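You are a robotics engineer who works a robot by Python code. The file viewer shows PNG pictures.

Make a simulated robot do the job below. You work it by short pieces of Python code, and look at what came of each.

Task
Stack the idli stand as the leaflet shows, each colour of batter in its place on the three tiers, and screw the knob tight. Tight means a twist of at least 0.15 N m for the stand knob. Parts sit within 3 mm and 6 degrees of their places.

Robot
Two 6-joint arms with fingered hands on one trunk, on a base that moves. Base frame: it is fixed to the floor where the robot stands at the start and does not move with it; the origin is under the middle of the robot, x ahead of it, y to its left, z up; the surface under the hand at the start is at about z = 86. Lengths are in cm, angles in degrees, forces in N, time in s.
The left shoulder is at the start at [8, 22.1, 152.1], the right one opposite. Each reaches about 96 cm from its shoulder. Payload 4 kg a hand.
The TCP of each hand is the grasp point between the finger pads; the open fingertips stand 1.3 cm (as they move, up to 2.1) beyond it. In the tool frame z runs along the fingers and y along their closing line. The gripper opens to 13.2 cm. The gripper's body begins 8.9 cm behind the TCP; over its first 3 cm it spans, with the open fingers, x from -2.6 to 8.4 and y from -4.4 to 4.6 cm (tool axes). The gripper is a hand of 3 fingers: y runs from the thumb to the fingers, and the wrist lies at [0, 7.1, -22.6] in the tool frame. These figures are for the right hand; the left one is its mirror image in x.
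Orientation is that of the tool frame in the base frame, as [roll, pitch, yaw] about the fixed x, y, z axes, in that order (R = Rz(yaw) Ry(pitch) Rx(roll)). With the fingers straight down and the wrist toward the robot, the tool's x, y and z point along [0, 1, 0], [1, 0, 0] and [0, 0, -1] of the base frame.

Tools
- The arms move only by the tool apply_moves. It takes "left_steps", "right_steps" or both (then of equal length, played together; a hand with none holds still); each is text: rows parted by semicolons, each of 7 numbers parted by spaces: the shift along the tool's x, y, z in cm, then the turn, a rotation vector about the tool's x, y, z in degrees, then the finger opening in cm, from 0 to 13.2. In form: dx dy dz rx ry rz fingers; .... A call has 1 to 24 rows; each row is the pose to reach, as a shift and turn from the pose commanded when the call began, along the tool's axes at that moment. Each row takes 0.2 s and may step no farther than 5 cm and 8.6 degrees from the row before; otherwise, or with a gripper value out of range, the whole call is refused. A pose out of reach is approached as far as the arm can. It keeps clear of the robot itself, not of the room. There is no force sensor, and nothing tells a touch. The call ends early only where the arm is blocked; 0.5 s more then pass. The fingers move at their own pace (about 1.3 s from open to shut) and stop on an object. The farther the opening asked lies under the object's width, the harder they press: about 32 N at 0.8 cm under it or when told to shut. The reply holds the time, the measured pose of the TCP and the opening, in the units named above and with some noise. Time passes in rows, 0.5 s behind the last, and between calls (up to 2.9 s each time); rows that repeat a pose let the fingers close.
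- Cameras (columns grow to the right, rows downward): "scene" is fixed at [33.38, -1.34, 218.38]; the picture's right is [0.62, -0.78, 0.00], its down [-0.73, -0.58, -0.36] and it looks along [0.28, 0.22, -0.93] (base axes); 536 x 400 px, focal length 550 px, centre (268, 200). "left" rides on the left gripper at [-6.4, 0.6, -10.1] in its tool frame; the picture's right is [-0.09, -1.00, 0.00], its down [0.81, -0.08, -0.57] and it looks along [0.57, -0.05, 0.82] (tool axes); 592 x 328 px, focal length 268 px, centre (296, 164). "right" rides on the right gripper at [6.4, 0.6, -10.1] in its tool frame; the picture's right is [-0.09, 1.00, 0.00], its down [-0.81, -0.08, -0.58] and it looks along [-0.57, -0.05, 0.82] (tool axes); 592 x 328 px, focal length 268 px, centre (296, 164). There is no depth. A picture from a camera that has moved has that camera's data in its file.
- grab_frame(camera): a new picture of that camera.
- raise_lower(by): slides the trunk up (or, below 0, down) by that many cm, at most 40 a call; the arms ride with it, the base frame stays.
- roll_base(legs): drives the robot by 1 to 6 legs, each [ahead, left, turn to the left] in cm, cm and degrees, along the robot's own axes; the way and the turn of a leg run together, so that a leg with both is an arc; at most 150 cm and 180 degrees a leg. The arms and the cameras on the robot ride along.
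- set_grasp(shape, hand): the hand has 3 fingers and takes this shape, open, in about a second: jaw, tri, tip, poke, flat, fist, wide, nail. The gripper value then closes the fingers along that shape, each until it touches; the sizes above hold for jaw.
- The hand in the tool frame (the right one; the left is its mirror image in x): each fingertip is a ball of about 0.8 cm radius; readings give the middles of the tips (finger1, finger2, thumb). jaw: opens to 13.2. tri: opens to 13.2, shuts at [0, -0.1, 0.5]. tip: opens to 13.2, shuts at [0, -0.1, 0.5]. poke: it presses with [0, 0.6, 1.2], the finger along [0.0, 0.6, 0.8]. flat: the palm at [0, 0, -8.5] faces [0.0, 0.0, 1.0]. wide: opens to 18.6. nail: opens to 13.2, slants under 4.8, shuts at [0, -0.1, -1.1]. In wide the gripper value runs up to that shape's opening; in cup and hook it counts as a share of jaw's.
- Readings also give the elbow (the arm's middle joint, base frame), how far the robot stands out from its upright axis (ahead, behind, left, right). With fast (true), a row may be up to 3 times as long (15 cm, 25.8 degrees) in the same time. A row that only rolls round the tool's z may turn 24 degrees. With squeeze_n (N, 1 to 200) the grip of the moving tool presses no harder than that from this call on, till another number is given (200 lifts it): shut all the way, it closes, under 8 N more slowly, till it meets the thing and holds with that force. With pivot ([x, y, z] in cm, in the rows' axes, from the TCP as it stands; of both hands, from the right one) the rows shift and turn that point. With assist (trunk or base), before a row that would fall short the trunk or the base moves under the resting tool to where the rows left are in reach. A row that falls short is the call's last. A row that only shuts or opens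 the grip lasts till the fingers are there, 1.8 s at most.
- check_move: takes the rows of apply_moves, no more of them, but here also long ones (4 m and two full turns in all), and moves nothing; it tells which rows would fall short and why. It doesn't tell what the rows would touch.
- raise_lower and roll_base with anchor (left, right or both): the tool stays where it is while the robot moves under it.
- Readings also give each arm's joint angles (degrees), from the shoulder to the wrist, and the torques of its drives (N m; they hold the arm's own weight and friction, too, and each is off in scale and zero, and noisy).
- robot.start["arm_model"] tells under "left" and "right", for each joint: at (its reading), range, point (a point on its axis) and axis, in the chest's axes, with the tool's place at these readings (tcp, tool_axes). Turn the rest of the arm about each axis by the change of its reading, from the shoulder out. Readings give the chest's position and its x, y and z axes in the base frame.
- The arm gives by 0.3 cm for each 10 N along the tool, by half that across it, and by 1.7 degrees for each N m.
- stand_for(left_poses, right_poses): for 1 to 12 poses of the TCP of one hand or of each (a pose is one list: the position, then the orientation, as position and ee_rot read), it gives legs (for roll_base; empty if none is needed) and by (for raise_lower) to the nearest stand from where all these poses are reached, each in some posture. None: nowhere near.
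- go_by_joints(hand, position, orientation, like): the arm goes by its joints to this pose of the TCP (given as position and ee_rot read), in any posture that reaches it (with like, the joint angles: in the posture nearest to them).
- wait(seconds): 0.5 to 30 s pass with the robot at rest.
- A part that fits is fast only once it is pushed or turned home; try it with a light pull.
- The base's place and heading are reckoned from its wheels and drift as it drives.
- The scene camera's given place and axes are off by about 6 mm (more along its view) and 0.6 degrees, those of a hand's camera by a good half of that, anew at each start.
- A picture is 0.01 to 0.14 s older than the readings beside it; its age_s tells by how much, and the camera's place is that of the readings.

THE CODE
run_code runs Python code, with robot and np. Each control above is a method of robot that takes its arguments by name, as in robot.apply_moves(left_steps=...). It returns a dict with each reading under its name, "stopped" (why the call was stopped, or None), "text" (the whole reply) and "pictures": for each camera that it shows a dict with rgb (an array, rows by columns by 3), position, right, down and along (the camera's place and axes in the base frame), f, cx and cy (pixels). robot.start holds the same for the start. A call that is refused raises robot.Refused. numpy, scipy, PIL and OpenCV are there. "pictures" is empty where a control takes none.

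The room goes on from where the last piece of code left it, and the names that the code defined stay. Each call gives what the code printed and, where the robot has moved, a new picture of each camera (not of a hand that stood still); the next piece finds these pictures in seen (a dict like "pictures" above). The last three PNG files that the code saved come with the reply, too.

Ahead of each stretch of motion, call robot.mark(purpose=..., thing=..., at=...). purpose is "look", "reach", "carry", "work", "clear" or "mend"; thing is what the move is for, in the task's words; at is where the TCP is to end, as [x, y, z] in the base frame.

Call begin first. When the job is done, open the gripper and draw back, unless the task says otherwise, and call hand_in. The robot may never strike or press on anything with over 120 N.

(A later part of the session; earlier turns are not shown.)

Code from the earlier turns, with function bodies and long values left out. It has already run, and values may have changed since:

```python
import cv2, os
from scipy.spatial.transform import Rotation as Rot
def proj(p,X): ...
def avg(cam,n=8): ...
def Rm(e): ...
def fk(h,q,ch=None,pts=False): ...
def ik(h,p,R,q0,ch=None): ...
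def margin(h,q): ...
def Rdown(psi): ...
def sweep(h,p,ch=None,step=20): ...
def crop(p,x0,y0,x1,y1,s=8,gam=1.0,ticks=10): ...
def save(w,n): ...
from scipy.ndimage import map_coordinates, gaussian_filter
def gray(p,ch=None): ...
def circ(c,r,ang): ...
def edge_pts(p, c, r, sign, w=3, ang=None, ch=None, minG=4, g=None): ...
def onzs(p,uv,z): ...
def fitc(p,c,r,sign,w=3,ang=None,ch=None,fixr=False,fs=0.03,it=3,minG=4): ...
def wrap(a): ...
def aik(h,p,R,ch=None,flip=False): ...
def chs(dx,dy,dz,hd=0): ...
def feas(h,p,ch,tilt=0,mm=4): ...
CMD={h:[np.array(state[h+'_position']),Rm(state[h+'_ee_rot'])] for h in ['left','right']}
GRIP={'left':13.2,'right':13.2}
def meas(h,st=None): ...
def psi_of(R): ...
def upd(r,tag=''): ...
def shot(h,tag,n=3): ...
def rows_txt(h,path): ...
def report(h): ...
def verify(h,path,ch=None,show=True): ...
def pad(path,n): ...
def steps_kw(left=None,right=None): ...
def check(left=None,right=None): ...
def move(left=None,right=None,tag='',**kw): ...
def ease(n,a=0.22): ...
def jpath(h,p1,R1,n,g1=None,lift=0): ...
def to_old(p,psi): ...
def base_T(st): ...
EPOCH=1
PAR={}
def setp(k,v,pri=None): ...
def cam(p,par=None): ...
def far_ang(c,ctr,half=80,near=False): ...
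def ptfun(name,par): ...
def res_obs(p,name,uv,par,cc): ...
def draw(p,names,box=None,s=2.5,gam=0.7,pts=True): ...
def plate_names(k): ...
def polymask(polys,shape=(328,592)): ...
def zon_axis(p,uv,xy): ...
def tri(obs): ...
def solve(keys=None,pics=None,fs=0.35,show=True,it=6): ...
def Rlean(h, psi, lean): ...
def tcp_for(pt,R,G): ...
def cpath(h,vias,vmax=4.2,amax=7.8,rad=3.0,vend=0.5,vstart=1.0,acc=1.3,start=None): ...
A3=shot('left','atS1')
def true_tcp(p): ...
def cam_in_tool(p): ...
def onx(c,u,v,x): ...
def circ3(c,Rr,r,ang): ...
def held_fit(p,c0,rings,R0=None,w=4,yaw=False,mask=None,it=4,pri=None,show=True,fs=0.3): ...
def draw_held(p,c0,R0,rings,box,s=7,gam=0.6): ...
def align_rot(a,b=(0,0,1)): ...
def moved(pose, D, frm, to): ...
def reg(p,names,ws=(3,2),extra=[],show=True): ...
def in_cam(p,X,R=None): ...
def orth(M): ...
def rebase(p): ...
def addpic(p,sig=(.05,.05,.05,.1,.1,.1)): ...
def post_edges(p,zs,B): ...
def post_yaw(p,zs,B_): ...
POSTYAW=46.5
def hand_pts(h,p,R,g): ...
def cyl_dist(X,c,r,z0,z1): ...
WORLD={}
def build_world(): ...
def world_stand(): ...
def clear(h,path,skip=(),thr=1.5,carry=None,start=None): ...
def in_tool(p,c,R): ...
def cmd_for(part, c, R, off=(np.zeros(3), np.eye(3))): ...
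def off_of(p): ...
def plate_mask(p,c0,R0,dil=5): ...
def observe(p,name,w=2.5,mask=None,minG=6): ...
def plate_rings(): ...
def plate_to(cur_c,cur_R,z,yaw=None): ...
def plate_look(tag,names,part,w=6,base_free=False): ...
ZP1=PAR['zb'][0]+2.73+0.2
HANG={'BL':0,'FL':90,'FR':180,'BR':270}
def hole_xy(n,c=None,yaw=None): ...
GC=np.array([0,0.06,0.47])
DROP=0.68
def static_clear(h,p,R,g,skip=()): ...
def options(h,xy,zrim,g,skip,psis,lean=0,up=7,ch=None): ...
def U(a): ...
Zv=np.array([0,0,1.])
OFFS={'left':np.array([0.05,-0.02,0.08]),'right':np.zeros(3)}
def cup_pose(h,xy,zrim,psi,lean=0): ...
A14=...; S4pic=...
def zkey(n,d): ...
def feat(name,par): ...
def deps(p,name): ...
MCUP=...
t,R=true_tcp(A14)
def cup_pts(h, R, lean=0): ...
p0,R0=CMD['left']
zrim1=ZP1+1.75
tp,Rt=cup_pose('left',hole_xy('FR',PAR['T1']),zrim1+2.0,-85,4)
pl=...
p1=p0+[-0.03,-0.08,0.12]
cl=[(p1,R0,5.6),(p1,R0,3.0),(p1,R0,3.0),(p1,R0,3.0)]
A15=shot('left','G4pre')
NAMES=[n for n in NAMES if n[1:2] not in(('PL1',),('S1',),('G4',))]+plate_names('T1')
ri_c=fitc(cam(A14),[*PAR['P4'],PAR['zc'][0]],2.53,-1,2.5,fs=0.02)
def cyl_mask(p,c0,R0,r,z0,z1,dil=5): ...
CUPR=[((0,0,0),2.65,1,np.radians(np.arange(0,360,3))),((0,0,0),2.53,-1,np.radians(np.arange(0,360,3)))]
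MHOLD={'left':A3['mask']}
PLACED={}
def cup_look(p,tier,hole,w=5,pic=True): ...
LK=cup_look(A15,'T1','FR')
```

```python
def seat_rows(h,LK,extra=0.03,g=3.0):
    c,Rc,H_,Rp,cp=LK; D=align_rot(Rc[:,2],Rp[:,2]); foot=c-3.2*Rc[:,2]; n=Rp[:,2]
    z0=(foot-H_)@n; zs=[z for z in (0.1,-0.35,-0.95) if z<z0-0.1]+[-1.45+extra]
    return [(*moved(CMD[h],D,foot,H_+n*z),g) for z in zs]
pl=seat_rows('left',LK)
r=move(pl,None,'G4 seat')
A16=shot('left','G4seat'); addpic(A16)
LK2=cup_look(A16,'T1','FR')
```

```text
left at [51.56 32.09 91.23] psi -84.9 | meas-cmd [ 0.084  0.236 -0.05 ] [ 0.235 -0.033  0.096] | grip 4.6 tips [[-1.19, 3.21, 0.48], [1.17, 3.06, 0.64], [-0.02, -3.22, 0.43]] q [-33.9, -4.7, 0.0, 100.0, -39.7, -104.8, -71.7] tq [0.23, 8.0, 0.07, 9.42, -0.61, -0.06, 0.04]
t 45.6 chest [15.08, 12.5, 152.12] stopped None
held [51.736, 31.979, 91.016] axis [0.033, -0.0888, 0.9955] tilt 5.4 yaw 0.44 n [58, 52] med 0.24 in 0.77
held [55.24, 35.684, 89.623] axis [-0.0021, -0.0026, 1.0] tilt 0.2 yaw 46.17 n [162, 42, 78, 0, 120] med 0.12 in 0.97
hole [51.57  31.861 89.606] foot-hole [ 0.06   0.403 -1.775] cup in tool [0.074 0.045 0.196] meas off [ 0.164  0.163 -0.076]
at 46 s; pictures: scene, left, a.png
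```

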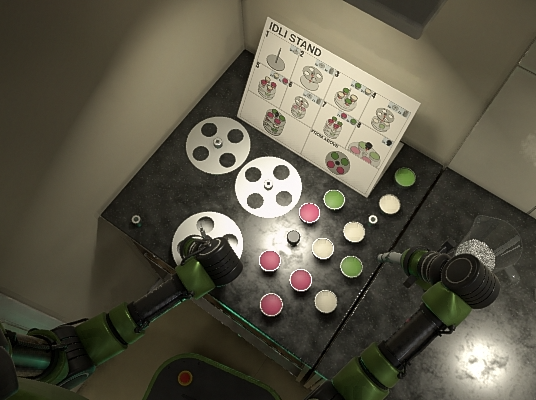

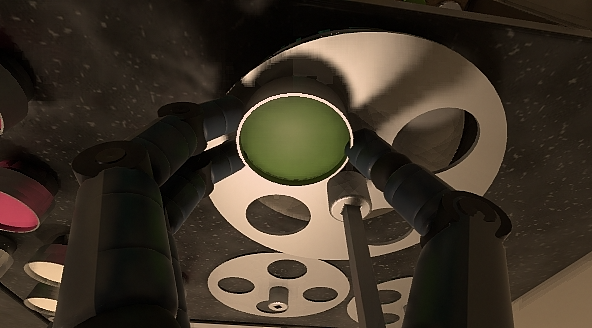

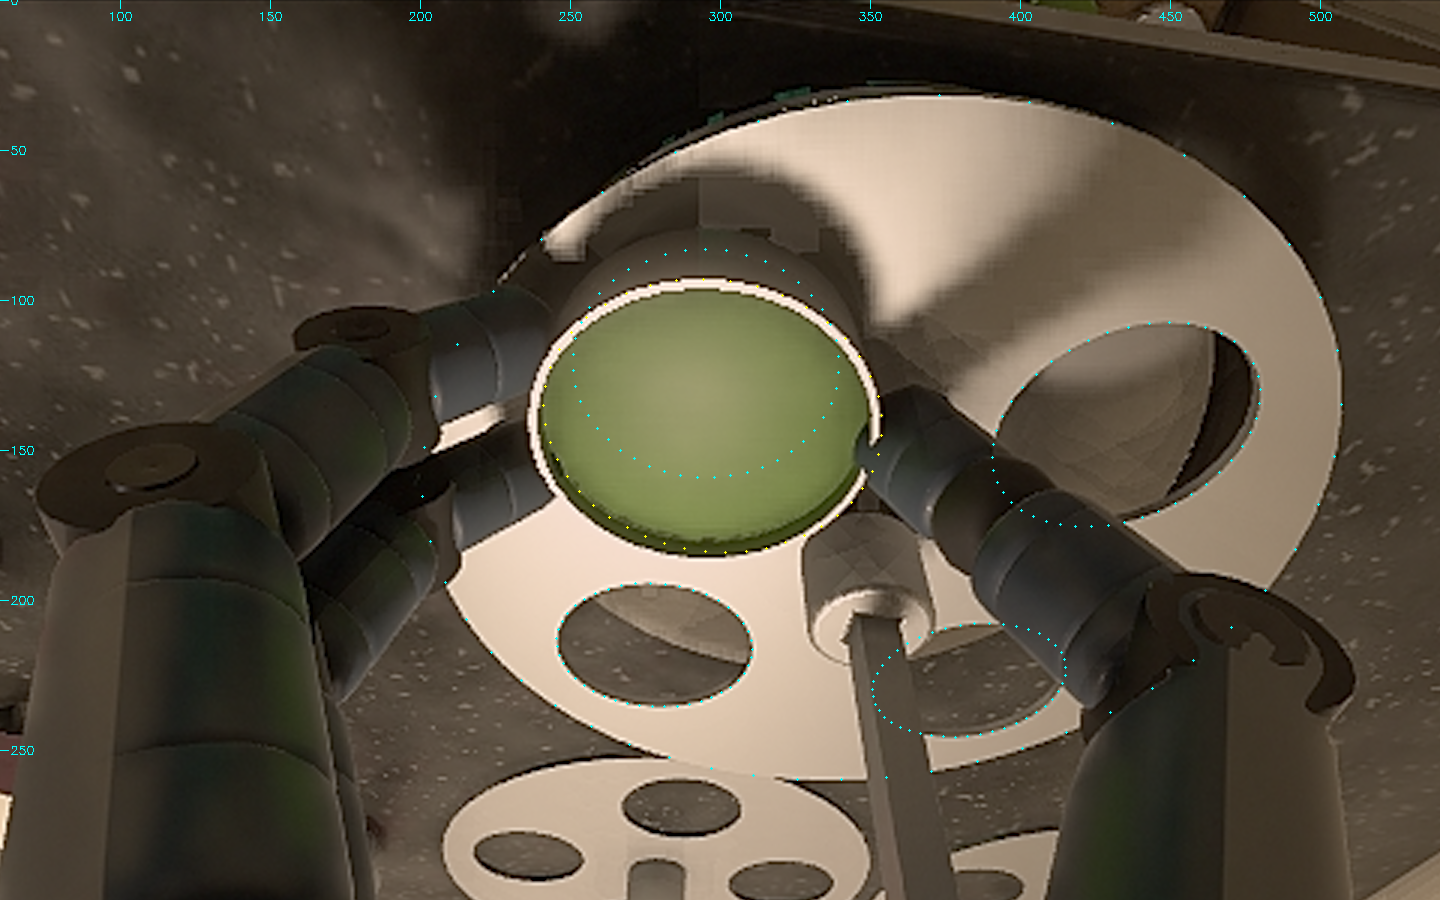

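```python
CUPT={'left':np.array([-0.026,0.146,-0.182]),'right':np.array([0,0.1,-0.2])}
def rim_fit(p,c0,mask):
    # coarse search on the thin bright rim, then edge fit
    c=cam(p); g=gaussian_filter(gray(p),0.5); ang=np.radians(np.arange(0,360,4)); gl=np.log(g+15)
    def score(x):
        Rr=Rot.from_rotvec([x[3],x[4],0]).as_matrix(); v=[]
        for r_ in(2.59,2.43,2.76):
            uv=proj(c,circ3(c0+x[:3],Rr,r_,ang)); v.append(map_coordinates(gl,[uv[:,1]-.5,uv[:,0]-.5],order=1,mode='nearest'))
            if r_==2.59: ok=~mask[np.clip(uv[:,1].astype(int),0,327),np.clip(uv[:,0].astype(int),0,591)]
        return (np.clip(v[0]-v[1],-.3,.3)+np.clip(v[0]-v[2],-.3,.3))[ok].mean()
    best=max(((score(np.array([a,b,z,0,0])),a,b,z) for a in np.arange(-.36,.37,.06) for b in np.arange(-.36,.37,.06) for z in(-.3,-.15,0,.15,.3)))
    from scipy.optimize import minimize
    s=minimize(lambda x:-score(x*[1,1,1,.3,.3]),[*best[1:],0,0],method='Nelder-Mead',options=dict(initial_simplex=np.r_[[[*best[1:],0,0]],np.array([*best[1:],0,0])+0.06*np.eye(5)],xatol=2e-3,fatol=1e-4))
    x=s.x*[1,1,1,.3,.3]
    return held_fit(p,c0+x[:3],CUPR,Rot.from_rotvec([x[3],x[4],0]).as_matrix(),w=1.5,mask=mask,it=2)
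def cup_look(p,tier,hole,w=5,pic=True):
    h=p['hand']; t,R=true_tcp(p); fm=MHOLD[h]
    c,Rc=rim_fit(p,t+R@CUPT[h],fm)
    m=fm|cyl_mask(p,c,Rc,2.66,0,-1.8)|cyl_mask(p,np.r_[PAR[tier][:2],PAR['z'+tier]],np.eye(3),0.55,0,103.3-PAR['z'+tier][0],3)
    for (ti,ho) in PLACED:
        if ti==tier: m=m|cyl_mask(p,np.r_[hole_xy(ho,PAR[tier],PAR[tier][2]),PAR['z'+tier]],np.eye(3),2.7,0,1.8)
    rings=[x for i,x in enumerate(plate_rings()) if i==0 or (tier,['BL','FL','FR','BR'][i-1]) not in PLACED]
    cp,Rp=held_fit(p,np.r_[PAR[tier][:2],PAR['z'+tier]],rings,Rm([0,0,PAR[tier][2]]),w=w,yaw=True,mask=m,it=5)
    a=np.radians(HANG[hole]); H_=cp+Rp@[PAR['pitch'][0]*np.cos(a),PAR['pitch'][0]*np.sin(a),0]
    foot=c-3.2*Rc[:,2]
    print('hole',H_,'foot-hole',foot-H_,'cup in tool',R.T@(c-t),'meas off',off_of(p)[0])
    if pic:
        w_=draw_held(p,cp,Rp,rings,(60,0,540,300),3,0.7)
        for u,v in (proj(cam(p),circ3(c,Rc,2.65,np.radians(np.arange(0,360,8))))-(60,0))*3: cv2.circle(w_,(int(u),int(v)),1,(255,0,0),-1)
        save(w_,'a.png')
    return c,Rc,H_,Rp,cp
LK=cup_look(A15,'T1','FR',pic=False); LK2=cup_look(A16,'T1','FR',pic=False)
PAR['T1'][:]=[55.21,35.62,46.1]; PAR['zT1'][:]=89.63; ZP1=89.63
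def put_world(tier,hole):
    PLACED[(tier,hole)]=True; z=PAR['z'+tier][0]; WORLD[tier+hole]=(hole_xy(hole,PAR[tier],PAR[tier][2]),2.67,z,z+1.77)
put_world('T1','FR')
p0,R0=CMD['left']
gp,Rg=cup_pose('left',PAR['W4'],PAR['zc'][0]+0.1,-140,4)
rel=[(p0,R0,5.6),(p0,R0,6.2)]
pl=rel+cpath('left',[(p0+[-0.2,-0.2,3.6],Rlean('left',-87,5),6.3,2.0),(np.array([52.5,22,95.5]),Rlean('left',-104,5),6.6),(gp+[-0.3,0.5,6],Rg,6.6),(gp,Rg,6.6,1.6)],start=rel[-1],rad=1.8)
verify('left',pl); clear('left',pl[1:],thr=2,start=pl[1])
for a in pl: print(a[0],a[2])
```

```text
held [51.523, 31.811, 93.197] axis [0.0252, -0.0043, 0.9997] tilt 1.5 yaw 0.01 n [65, 77] med 0.13 in 0.99
held [55.202, 35.603, 89.678] axis [-0.0004, -0.0006, 1.0] tilt 0.0 yaw 46.01 n [171, 32, 86, 15, 88] med 0.16 in 0.97
hole [51.522 31.791 89.674] foot-hole [-0.08   0.034  0.324] cup in tool [-0.026  0.146 -0.182] meas off [ 0.075  0.084 -0.007]
held [51.616, 31.87, 91.372] axis [-0.0087, -0.0057, 0.9999] tilt 0.6 yaw -0.00 n [56, 77] med 0.14 in 0.99
held [55.24, 35.684, 89.623] axis [-0.0021, -0.0026, 1.0] tilt 0.2 yaw 46.17 n [162, 42, 78, 0, 120] med 0.12 in 0.97
hole [51.57  31.861 89.606] foot-hole [ 0.073  0.027 -1.433] cup in tool [-0.021  0.145 -0.171] meas off [ 0.164  0.163 -0.076]
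left rows 17 maxstep 3.91 cm 7.3 deg min margin 6.0 at 4 jump 6 qend [-57.  23.   0.  62. -40. -77. -90.]
  clearance {'T1': (0.34, 0), 'T1FR': (0.48, 1), 'W4': (0.65, 15), 'table': (1.64, 15), 'post': (1.74, 0)}
[51.476 31.854 91.28 ] 5.6
[51.476 31.854 91.28 ] 6.2
[51.394 31.771 92.763] 6.241212113777316
[51.351 31.356 94.319] 6.293075780308897
[51.534 29.619 95.011] 6.363227461567626
[51.965 26.22  95.229] 6.468854395135685
[52.562 22.364 95.456] 6.589858529656957
[54.191 18.889 95.454] 6.6
[56.036 15.493 95.404] 6.6
[57.882 12.098 95.354] 6.6
[59.672  8.804 95.305] 6.6
[60.99   6.379 95.229] 6.6
[61.526  5.399 94.524] 6.6
[61.699  5.092 93.263] 6.6
[61.773  4.968 91.772] 6.6
[61.848  4.844 90.281] 6.6
[61.899  4.758 89.253] 6.6
at 46 s; pictures: none, as the robot has not moved
```

```python
def scene(tag,n=4):
    p=avg('scene',n); p.update(hand='scene',tag=tag,epoch=0); return p
def at_cup(h,k,tag):
    p=shot(h,tag); addpic(p); p['mask']=MCUP[h]; t,R=true_tcp(p)
    c,Rc=rim_fit(p,np.r_[PAR[k],PAR['zc'][0]],p['mask'])
    d=c-(t+R@GC+[0,0,DROP]); print('cup minus wanted',d,'model diff',c-np.r_[PAR[k],PAR['zc'][0]]); return p,d
c=robot.check_move(**steps_kw(pl)); print(c['text'])
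if 'every row is in reach' in c['text']:
    robot.mark(purpose='reach',thing='white batter cup',at=list(map(float,gp)))
    r=move(pl,None,'to W4')
    A17,d=at_cup('left','W4','atW4')
    p0,R0=CMD['left']; zrim1=ZP1+1.77
    OFFS['left']=np.array([0.09,0.06,0.0])
    tp,Rt=cup_pose('left',hole_xy('FL',PAR['T1'],PAR['T1'][2]),zrim1+1.9,-130,4)
    pl=cpath('left',[(p0+[0,0,5.5],R0,3.0),(np.array([49,24,95.8]),Rlean('left',-135,4),3.0),(np.array([48.3,35,95.8]),Rt,3.0),(np.r_[tp[:2]+[-0.8,0.2],95.2],Rt,3.0),(tp,Rt,3.0,1.5)],rad=2.5,vmax=4.0,acc=1.0)
    verify('left',pl); clear('left',pl,skip=['W4'],carry=(5.05,cup_pts('left',R0)),thr=2)
    for a in pl: print(a[0])
```

```text
every row is in reach
left fingertips at the last pose, as now bent (base frame): [[59.0, 3.7, 88.6], [60.6, 1.9, 88.7], [64.6, 6.9, 88.8]]
left at [62.17  4.77 89.13] psi -139.9 | meas-cmd [ 0.271  0.012 -0.123] [ 0.205 -0.088  0.114] | grip 6.51 tips [[-1.15, 4.15, 0.52], [1.17, 3.97, 0.59], [0.03, -4.23, 0.42]] q [-57.1, 23.4, 0.0, 60.5, -40.4, -76.9, -89.8] tq [0.64, 18.2, 0.22, 9.21, -0.68, 0.04, 0.03]
t 50.3 chest [15.13, 12.34, 152.17] stopped None
held [61.941, 4.653, 89.447] axis [0.0024, -0.001, 1.0] tilt 0.1 yaw -0.00 n [119, 101] med 0.16 in 0.92
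cup minus wanted [-0.143 -0.01   0.054] model diff [ 0.017 -0.021  0.003]
left rows 15 maxstep 3.98 cm 1.8 deg min margin 25.4 at 5 jump 9 qend [ -17.  -14.    0.  112.  -30.  -71. -124.]
  clearance {'T1': (0.48, 14), 'table': (0.52, 0), 'T1FR': (1.22, 11), 'T1hub': (1.55, 14), 'post': (1.82, 10)}
[61.899  4.758 90.744]
[61.847  4.837 93.136]
[60.799  6.4   94.812]
[58.6    9.679 95.021]
[56.385 12.984 95.2  ]
[54.169 16.289 95.38 ]
[51.954 19.594 95.56 ]
[49.806 22.922 95.734]
[48.831 26.65  95.8  ]
[48.578 30.625 95.8  ]
[48.538 34.494 95.751]
[49.472 37.382 95.482]
[50.398 39.119 95.082]
[50.965 39.389 94.014]
[51.315 39.301 93.089]
at 50 s; pictures: scene, left
```

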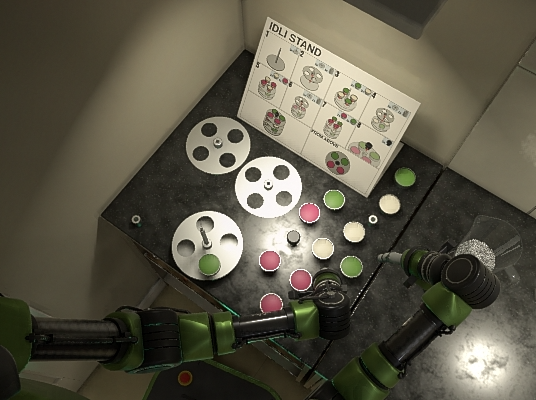

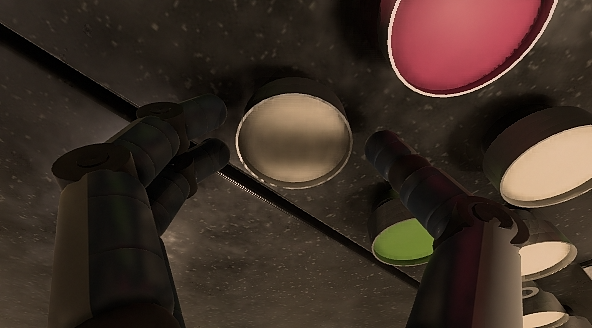

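```python
p1=p0+d*[0.8,0.8,1]
cl=[(p1,R0,5.6),(p1,R0,3.0),(p1,R0,3.0),(p1,R0,3.0)]
gpr,Rgr=cup_pose('right',PAR['G3'],PAR['zc'][0]+0.05,-121,4)
pr=cpath('right',[(gpr+[0,-0.5,6],Rgr,6.7),(gpr,Rgr,6.7,1.6)],rad=3,vmax=3.5)
verify('right',pr); clear('right',pr,thr=2)
L=cl+pl; pr=[(CMD['right'][0],CMD['right'][1],13.2)]*(len(L)-len(pr))+pr; print(len(L))
c=robot.check_move(**steps_kw(L,pr)); print(c['text'])
if 'every row is in reach' in c['text']:
    robot.mark(purpose='carry',thing='white batter cup',at=list(map(float,tp-[0,0,1.9])))
    r=move(L,pr,'W4 to FL',squeeze_n=8)
    del WORLD['W4']; NAMES=[n for n in NAMES if n!=('cup','W4')]
    A18=shot('left','W4pre'); addpic(A18)
    LK=cup_look(A18,'T1','FL')
    AR3=shot('right','atG3'); addpic(AR3)
    save(draw(AR3,NAMES),'b.png')
```

```text
right rows 10 maxstep 3.25 cm 5.4 deg min margin 8.0 at 0 jump 7 qend [  9.   6.   0.  85.  35. -70. 123.]
  clearance {'G3': (0.67, 9), 'W3': (1.61, 9), 'W2': (1.62, 9), 'table': (1.67, 9)}
19
every row is in reach
left fingertips at the last pose, as now bent (base frame): [[48.0, 37.0, 92.5], [49.9, 35.5, 92.6], [54.2, 42.6, 92.7]]
right fingertips at the last pose, as now bent (base frame): [[70.0, -2.1, 88.7], [68.0, -0.9, 88.8], [76.7, 11.2, 88.9]]
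left at [51.54 39.39 93.21] psi -129.8 | meas-cmd [0.225 0.089 0.121] [ 0.077 -0.064  0.207] | grip 4.55 tips [[-1.14, 3.09, 0.52], [1.24, 3.14, 0.55], [-0.03, -3.1, 0.43]] q [-17.5, -13.9, 0.0, 111.8, -30.2, -70.7, -123.3] tq [-0.56, 5.85, -0.25, 9.93, -0.55, 0.33, 0.08]
right at [72.71  4.96 89.42] psi -120.7 | meas-cmd [0.067 0.153 0.137] [-0.119 -0.395  0.293] | grip 6.66 tips [[1.15, 4.08, 0.55], [-1.23, 4.14, 0.54], [0.02, -4.18, 0.4]] q [9.2, 6.3, 0.0, 84.4, 35.3, -70.0, 122.1] tq [0.64, 10.04, -0.69, 3.8, 0.29, 0.39, 0.28]
t 55.3 chest [14.98, 12.7, 152.08] stopped None
held [51.414, 39.251, 93.493] axis [-0.0295, 0.0205, 0.9994] tilt 2.1 yaw 0.01 n [68, 78] med 0.17 in 0.99
held [55.189, 35.66, 89.776] axis [-0.0303, -0.0303, 0.9991] tilt 2.5 yaw 46.46 n [157, 49, 32, 82] med 0.15 in 0.95
hole [51.348 39.311 89.77 ] foot-hole [ 0.16  -0.126  0.525] cup in tool [ 0.026  0.149 -0.271] meas off [0.19  0.069 0.132]
at 55 s; pictures: scene, right, left, a.png, b.png
```

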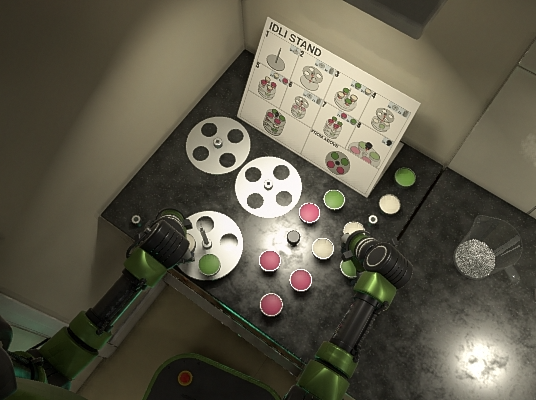

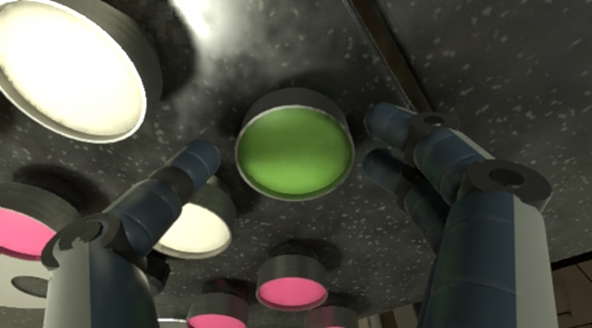

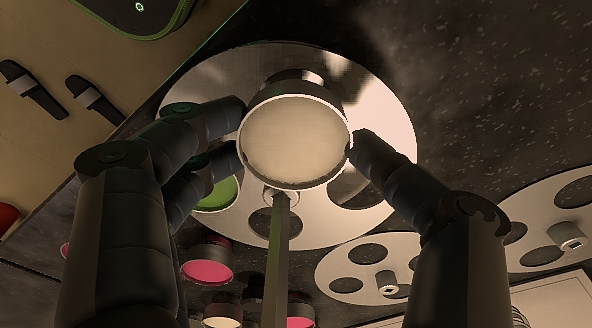

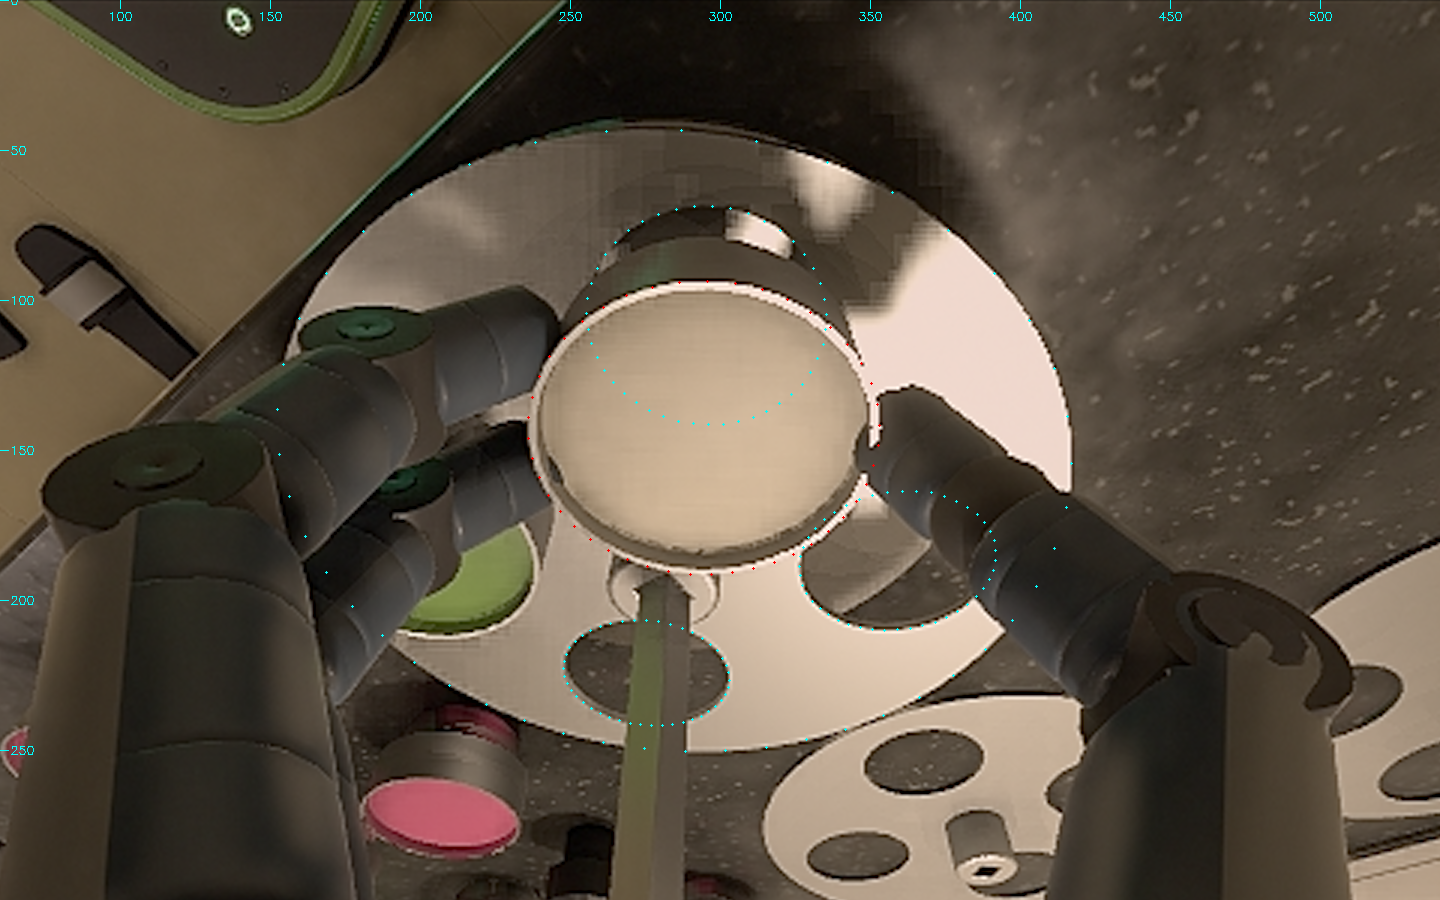

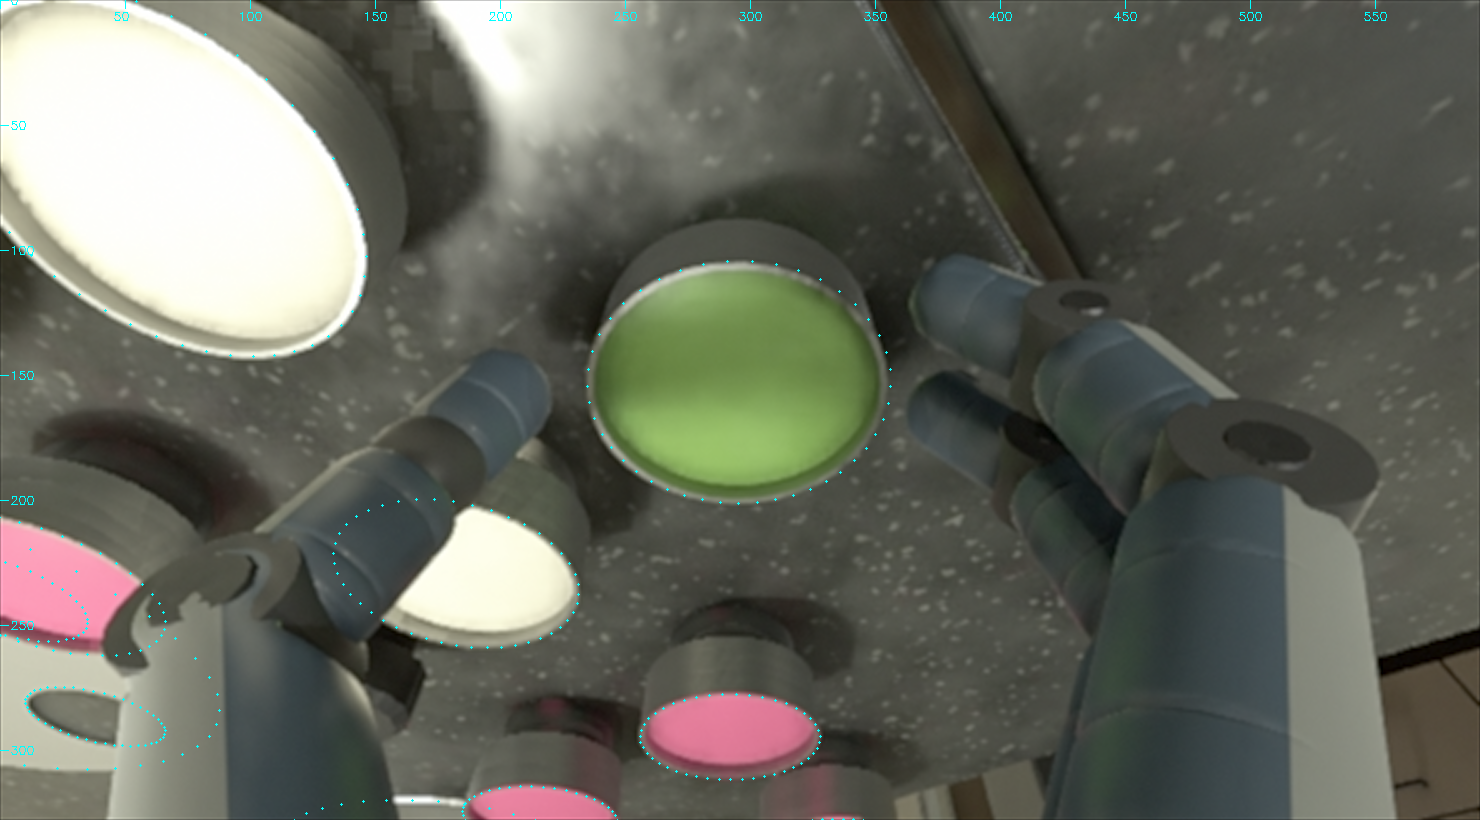

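```python
def seat_rows(h,LK,extra=0.03,g=3.0):
    c,Rc,H_,Rp,cp=LK; n=Rp[:,2]*0.6+0.4*Zv; n/=np.linalg.norm(n); D=align_rot(Rc[:,2],n); foot=c-3.2*Rc[:,2]
    z0=(foot-H_)@n; zs=[z for z in (0.3,0.05,-0.35,-0.95) if z<z0-0.1]+[-1.43+extra]
    return [(*moved(CMD[h],D,foot,H_+n*z),g) for z in zs]
r=move(seat_rows('left',LK),None,'W4 seat')
A19=shot('left','W4seat'); addpic(A19)
LK2=cup_look(A19,'T1','FL')
MCUP['right']=polymask([[(42,328),(48,275),(40,250),(65,222),(105,208),(150,172),(190,138),(215,142),(222,165),(200,190),(182,215),(148,255),(160,328)],[(420,328),(435,250),(400,205),(362,175),(365,150),(395,145),(362,125),(372,100),(455,115),(480,155),(550,175),(560,328)]])
AR3['mask']=MCUP['right']
for w in (2.5,1.5):
    for n in [('cup',k) for k in ['G3','W2','W3','P3','P2','P1']]: observe(AR3,n,w)
    solve(show=['he_right','d_rightatG3','bias_right','G3','zc'] if w<2 else False)
t,R=true_tcp(AR3); dR=np.r_[PAR['G3'],PAR['zc'][0]]-(t+R@GC+[0,0,DROP]); print('cup minus wanted',dR,off_of(AR3))
ct=cam_in_tool(AR3); print('right tips px',proj(ct,AR3['tips']))
```

```text
left at [51.29 39.44 91.12] psi -130.0 | meas-cmd [ 0.078  0.096 -0.049] [-0.064 -0.101  0.017] | grip 4.55 tips [[-1.14, 3.09, 0.52], [1.24, 3.14, 0.55], [-0.03, -3.1, 0.43]] q [-19.1, -13.9, 0.0, 108.2, -33.5, -68.9, -120.4] tq [-0.21, 5.97, 0.42, 9.67, -0.59, 0.17, 0.1]
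t 56.8 chest [14.97, 12.7, 152.08] stopped None
held [51.214, 39.3, 91.426] axis [-0.0263, -0.0101, 0.9996] tilt 1.6 yaw -0.02 n [61, 77] med 0.13 in 1.00
held [55.203, 35.653, 89.699] axis [-0.0298, -0.0186, 0.9994] tilt 2.0 yaw 46.59 n [147, 87, 0, 83] med 0.14 in 0.97
hole [51.355 39.295 89.652] foot-hole [-0.057  0.037 -1.425] cup in tool [ 0.026  0.147 -0.259] meas off [0.088 0.083 0.001]
he_right [0.208, -0.263, 0.076, 0.071, 0.101, -0.225] +- [0.08, 0.1, 0.1, 0.08, 0.09, 0.09]
zc [89.428] +- [0.11]
G3 [72.595, 4.778] +- [0.06, 0.06]
bias_right [0.242] +- [0.04]
d_rightatG3 [-0.006, -0.024, 0.001, -0.036, -0.004, -0.014] +- [0.04, 0.04, 0.04, 0.08, 0.07, 0.07]
  pic right atG3 335 med 0.15 in 0.93
cup minus wanted [-0.101 -0.059 -0.14 ] (array([0.109, 0.065, 0.073]), array([[ 1.   , -0.005, -0.006],
       [ 0.005,  1.   ,  0.003],
       [ 0.006, -0.003,  1.   ]]))
right tips px [[383.046 121.425]
 [379.566 166.395]
 [201.54  159.184]]
at 57 s; pictures: scene, left, a.png
```

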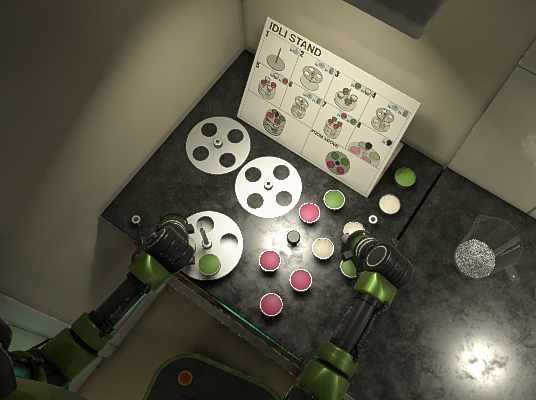

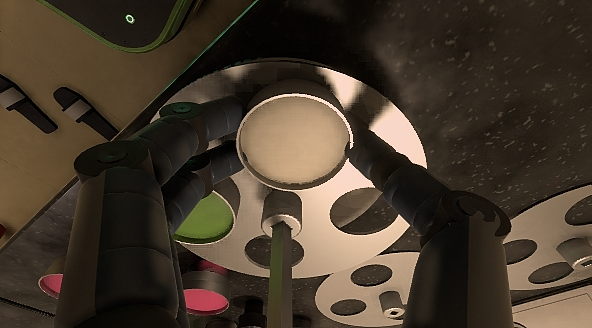

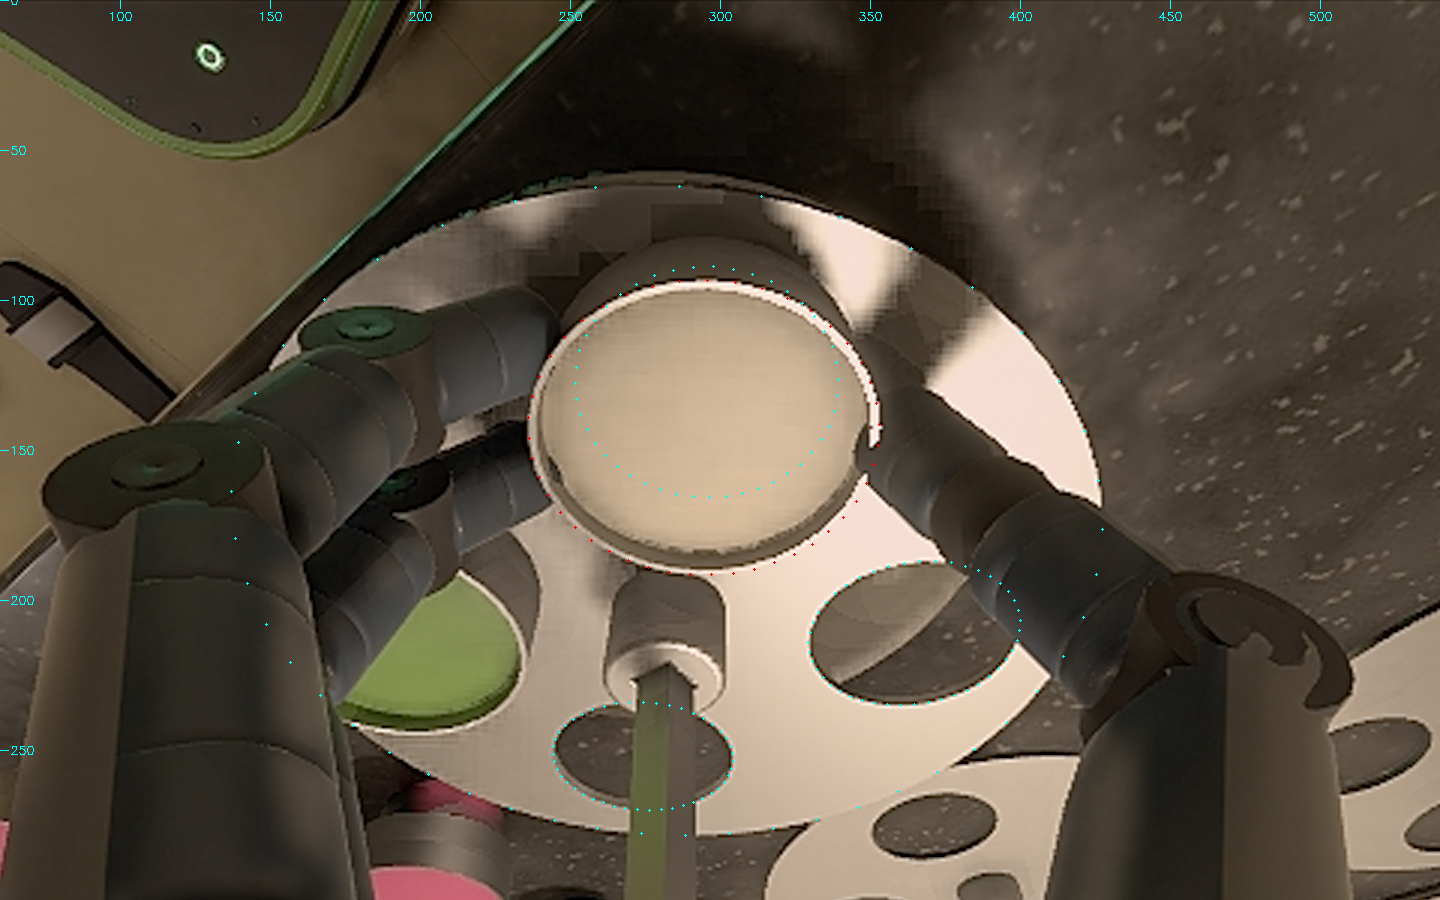

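```python
put_world('T1','FL'); PAR['T1'][:]=[55.19,35.61,46.4]
OFFS['right']=np.array([0.1,0.06,0.07])
def arm_pts(h,p,R,g):
    X,r=hand_pts(h,p,R,g); q=aik(h,p+[-0.37,-0.1,0.3],R)
    if q is None: return X,r
    P=fk(h,q,pts=True)[2]; E,W,S=P[2],P[4],P[1]
    seg=np.r_[[E+(W-E)*u for u in np.linspace(0,1,9)],[S+(E-S)*u for u in np.linspace(0.2,1,7)]]
    return np.r_[X,seg],np.r_[r,[7,6.5,6,5,4.5,4.5,5,6,6],np.full(7,6.5)]
def arm_gap(L,Rr):
    L=L or [(*CMD['left'],GRIP['left'])]; Rr=Rr or [(*CMD['right'],GRIP['right'])]; n=max(len(L),len(Rr)); L=pad(L,n); Rr=pad(Rr,n); ds=[]
    for a,b in zip(L,Rr):
        X,r=arm_pts('left',*a); Y,s=arm_pts('right',*b); ds.append((np.linalg.norm(X[:,None]-Y[None],axis=2)-r[:,None]-s[None]).min())
    print('  arm gap %.1f at %d'%(min(ds),int(np.argmin(ds))))
def hold(h,n): return [(CMD[h][0],CMD[h][1],GRIP[h])]*n
p0,R0=CMD['left']; RS=Rlean('left',-122,0); GS=np.array([0,0.12,0.47])
gs=tcp_for([*PAR['S2'],PAR['zs'][0]-0.75],RS,GS)-OFFS['left']
rel=[(p0,R0,5.6),(p0,R0,6.2)]
L=rel+cpath('left',[(p0+[-0.3,0.3,3.8],R0,6.2,2.0),(gs+[0,-0.5,5.5],RS,4.4),(gs,RS,4.4,1.6)],start=rel[-1],rad=2)
verify('left',L); clear('left',L[1:],thr=2.5,start=L[1])
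p0,R0=CMD['right']; p1=p0+dR*[0.8,0.8,1]
cl=[(p1,R0,5.6),(p1,R0,3.0),(p1,R0,3.0),(p1,R0,3.0)]
tp,Rt=cup_pose('right',hole_xy('BL',PAR['T1'],PAR['T1'][2]),ZP1+1.77+2.1,-58,4)
Rr=cl+cpath('right',[(p1+[0,0,5.5],R0,3.0),(np.array([67,27,95.3]),Rlean('right',-80,4),3.0),(np.array([62.5,39.5,95.0]),Rt,3.0),(tp,Rt,3.0,1.5)],start=cl[-1],rad=3,vmax=4.0,acc=1.0)
verify('right',Rr); clear('right',Rr[4:],skip=['G3'],carry=(5.05,cup_pts('right',R0)),thr=2.5,start=cl[-1]); arm_gap(L,Rr)
print(robot.check_move(**steps_kw(L,Rr))['text'])
```

```text
left rows 13 maxstep 3.94 cm 2.3 deg min margin 31.1 at 9 jump 7 qend [   8.  -10.    0.  101.  -25.  -59. -138.]
  clearance {'T1': (0.15, 0), 'T1FL': (0.39, 0), 'T1FR': (0.54, 0), 'table': (1.09, 11), 'S2': (1.15, 10), 'stud': (1.75, 0), 'post': (2.42, 0)}
right rows 20 maxstep 3.86 cm 6.9 deg min margin 30.7 at 13 jump 6 qend [-34.  26.   0.  64.  40. -82. 105.]
  clearance {'table': (0.39, 0), 'T1': (0.61, 15), 'T1hub': (1.44, 15), 'W3': (1.94, 0), 'post': (1.99, 15), 'T1FL': (2.09, 15), 'W2': (2.11, 0), 'stud': (2.28, 15)}
  arm gap 5.9 at 19
every row is in reach
left fingertips at the last pose, as now bent (base frame): [[46.8, 52.5, 88.1], [48.9, 51.3, 88.1], [51.1, 57.2, 88.2]]
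right fingertips at the last pose, as now bent (base frame): [[62.1, 36.6, 92.5], [60.0, 35.3, 92.6], [56.7, 43.0, 92.6]]
at 57 s; pictures: scene
```

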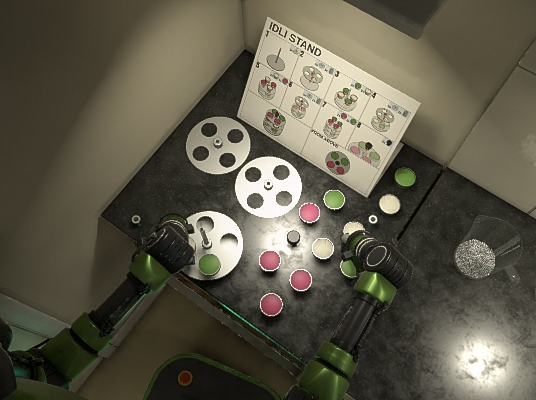

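```python
robot.mark(purpose='carry',thing='green batter cup',at=list(map(float,tp-[0,0,2.1])))
r=move(L,Rr,'G3 to BL',squeeze_n=8)
del WORLD['G3']; NAMES=[n for n in NAMES if n!=('cup','G3')]
MHOLD['right']=polymask([[(50,328),(62,260),(60,230),(85,205),(125,195),(170,160),(215,135),(240,140),(245,165),(215,190),(190,225),(165,250),(175,328)],[(405,328),(418,240),(385,200),(345,178),(345,150),(365,145),(345,120),(352,100),(435,112),(460,150),(525,168),(545,328)]])
AR4=shot('right','G3pre'); addpic(AR4)
LK=cup_look(AR4,'T1','BL')
A20=shot('left','atS2'); addpic(A20); A20['mask']=A3['mask']
save(draw(A20,NAMES),'b.png')
```

```text
left at [49.57 54.63 88.56] psi -121.9 | meas-cmd [ 0.214  0.198 -0.058] [ 0.011 -0.36   0.101] | grip 4.49 tips [[-1.24, 3.03, 0.58], [1.27, 3.02, 0.47], [-0.03, -3.1, 0.43]] q [7.9, -9.8, 0.0, 100.8, -25.2, -58.7, -138.2] tq [-0.07, 7.39, 0.36, 9.48, -0.46, 0.25, 0.07]
right at [58.77 39.46 92.86] psi -58.1 | meas-cmd [ 0.029  0.003 -0.359] [-0.063 -0.275 -0.086] | grip 4.61 tips [[1.21, 3.11, 0.55], [-1.21, 3.09, 0.55], [-0.02, -3.11, 0.36]] q [-33.6, 25.8, 0.0, 63.2, 39.3, -81.0, 105.0] tq [1.18, 14.54, -0.59, 4.2, 0.38, 0.12, 0.29]
t 62.9 chest [14.93, 12.62, 152.08] stopped None
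held [58.798, 39.365, 93.151] axis [-0.0002, 0.0026, 1.0] tilt 0.1 yaw 0.00 n [61, 57] med 0.20 in 0.80
held [55.152, 35.761, 89.652] axis [-0.0318, -0.0144, 0.9994] tilt 2.0 yaw 46.74 n [115, 27, 0] med 0.15 in 0.93
hole [58.782 39.62  89.823] foot-hole [ 0.017 -0.263  0.128] cup in tool [ 0.007  0.114 -0.223] meas off [-0.021 -0.007 -0.29 ]
at 63 s; pictures: scene, right, left, a.png, b.png
```

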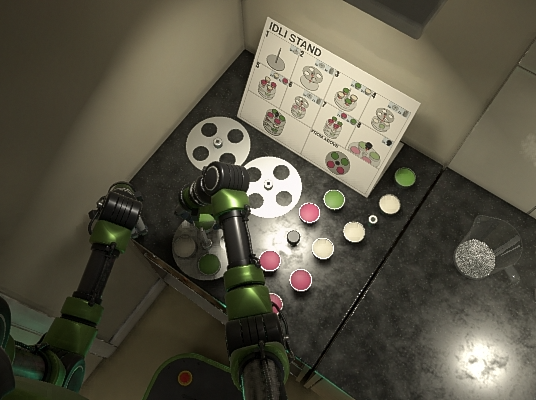

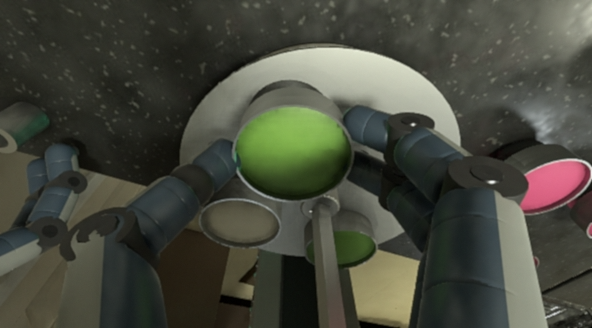

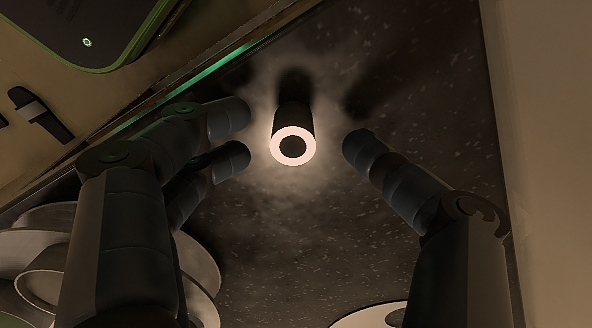

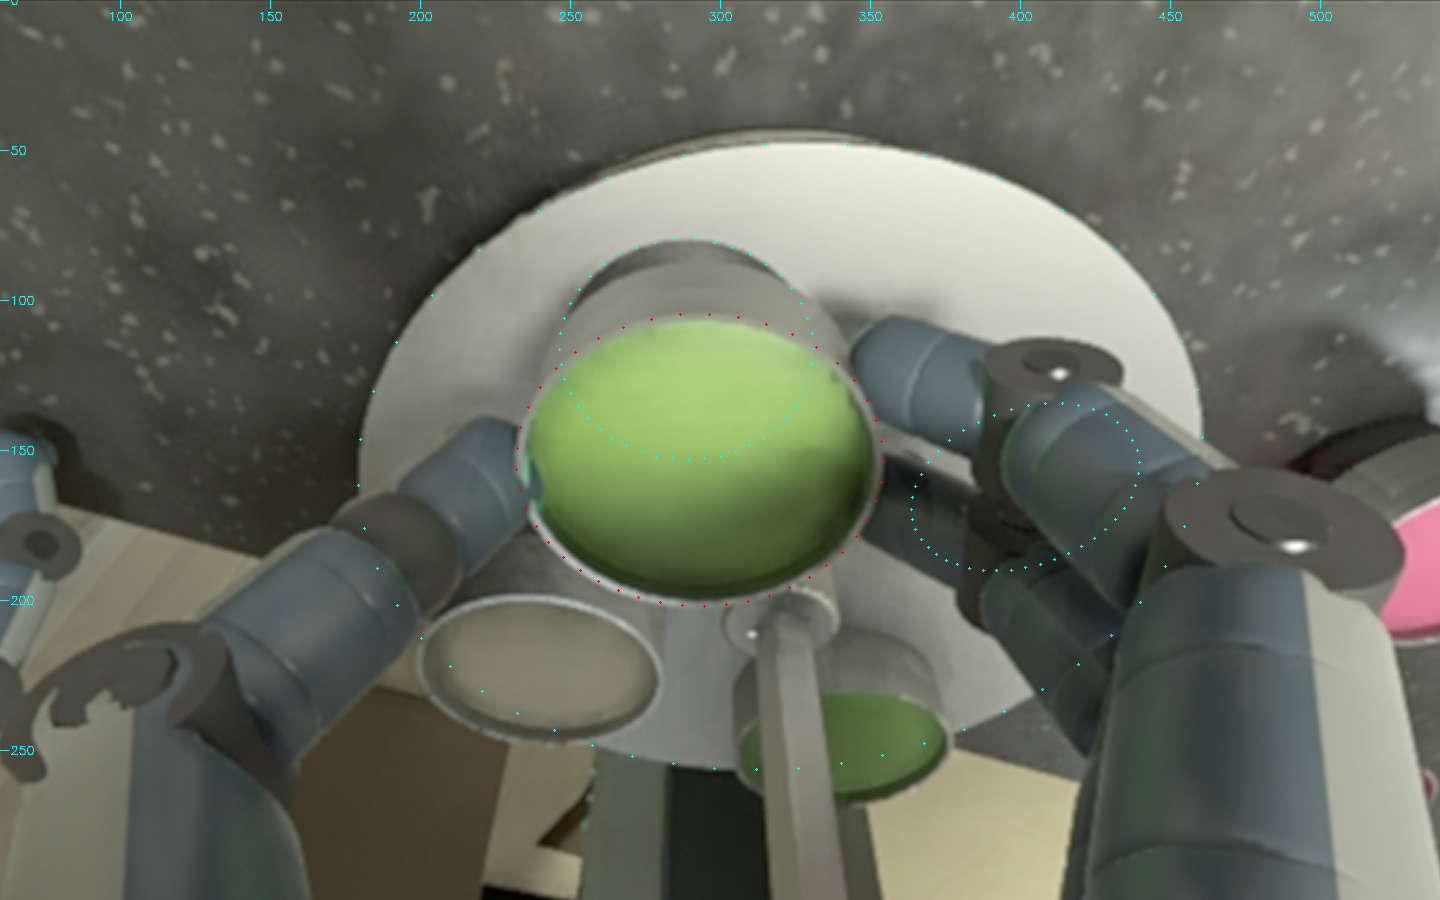

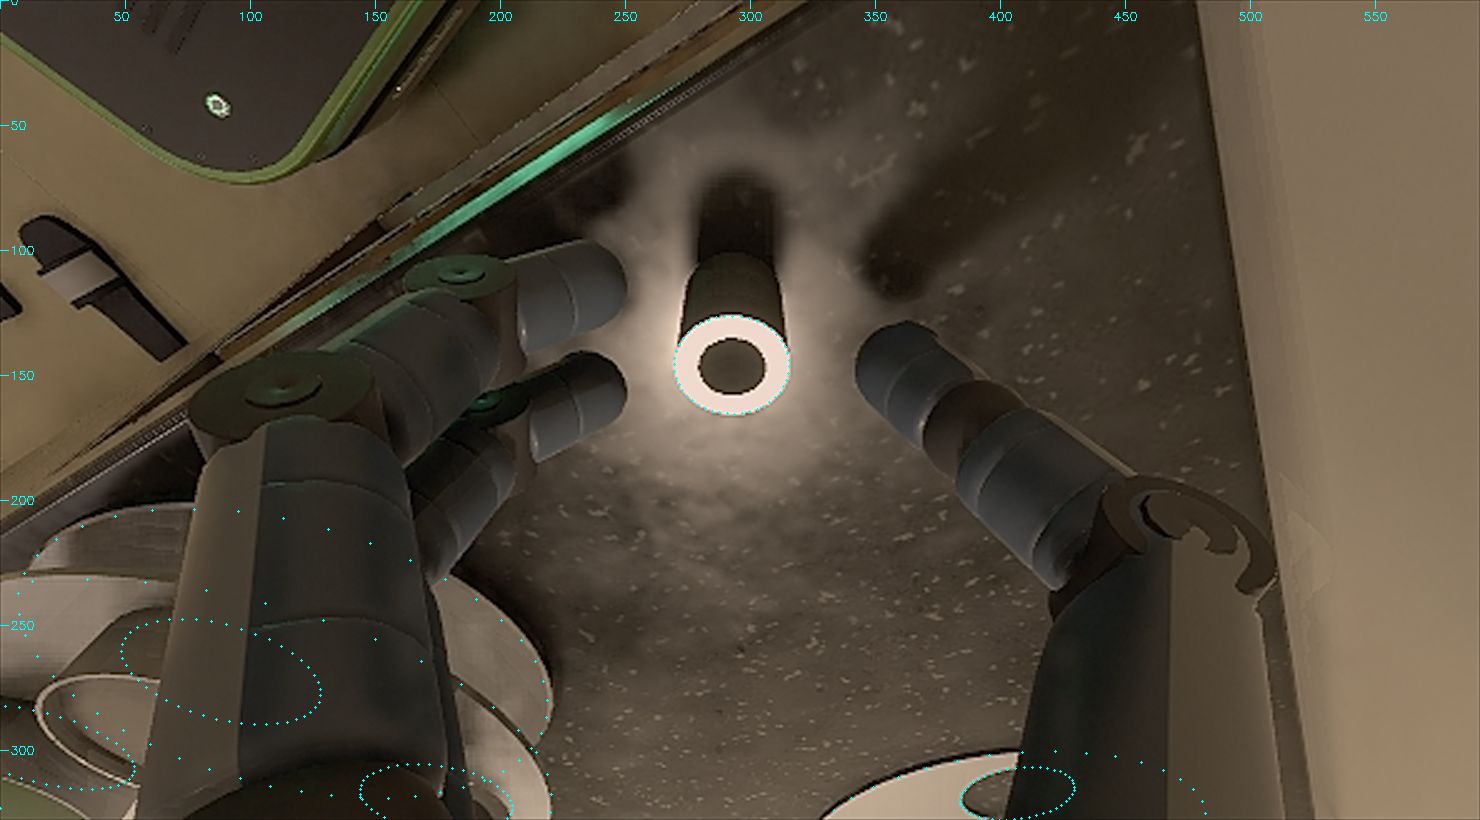

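```python
def seat_rows(h,LK,extra=0.03,g=3.0):
    c,Rc,H_,Rp,cp=LK; n=Rp[:,2]*0.6+0.4*Zv; n/=np.linalg.norm(n); D=align_rot(Rc[:,2],n); foot=c-3.2*Rc[:,2]
    z0=(foot-H_)@n; zs=[min(z0,0.3),0.05,-0.35,-0.95,-1.43+extra]
    if np.linalg.norm((foot-H_)[:2])<0.1: zs=zs[1:]
    return [(*moved(CMD[h],D,foot,H_+n*z),g) for z in zs]
r=move(None,seat_rows('right',LK),'G3 seat')
AR5=shot('right','G3seat'); addpic(AR5)
LK2=cup_look(AR5,'T1','BL')
```

```text
right at [58.88 39.57 91.48] psi -58.2 | meas-cmd [ 0.191 -0.125 -0.21 ] [-0.018 -0.294 -0.193] | grip 4.61 tips [[1.21, 3.11, 0.55], [-1.21, 3.09, 0.55], [-0.02, -3.11, 0.36]] q [-33.9, 25.7, 0.0, 61.1, 39.3, -78.0, 103.0] tq [0.74, 15.29, -0.51, 3.84, 0.41, 0.2, 0.22]
t 64.2 chest [14.93, 12.63, 152.08] stopped None
held [58.98, 39.536, 91.739] axis [-0.0169, -0.0073, 0.9998] tilt 1.1 yaw 0.00 n [68, 60] med 0.22 in 0.74
held [55.258, 35.687, 89.67] axis [-0.0322, -0.0119, 0.9994] tilt 2.0 yaw 44.37 n [105, 0, 8] med 0.13 in 0.93
hole [59.045 39.392 89.836] foot-hole [-0.011  0.167 -1.296] cup in tool [ 0.01   0.111 -0.215] meas off [ 0.216 -0.076 -0.166]
at 64 s; pictures: scene, right, a.png
```

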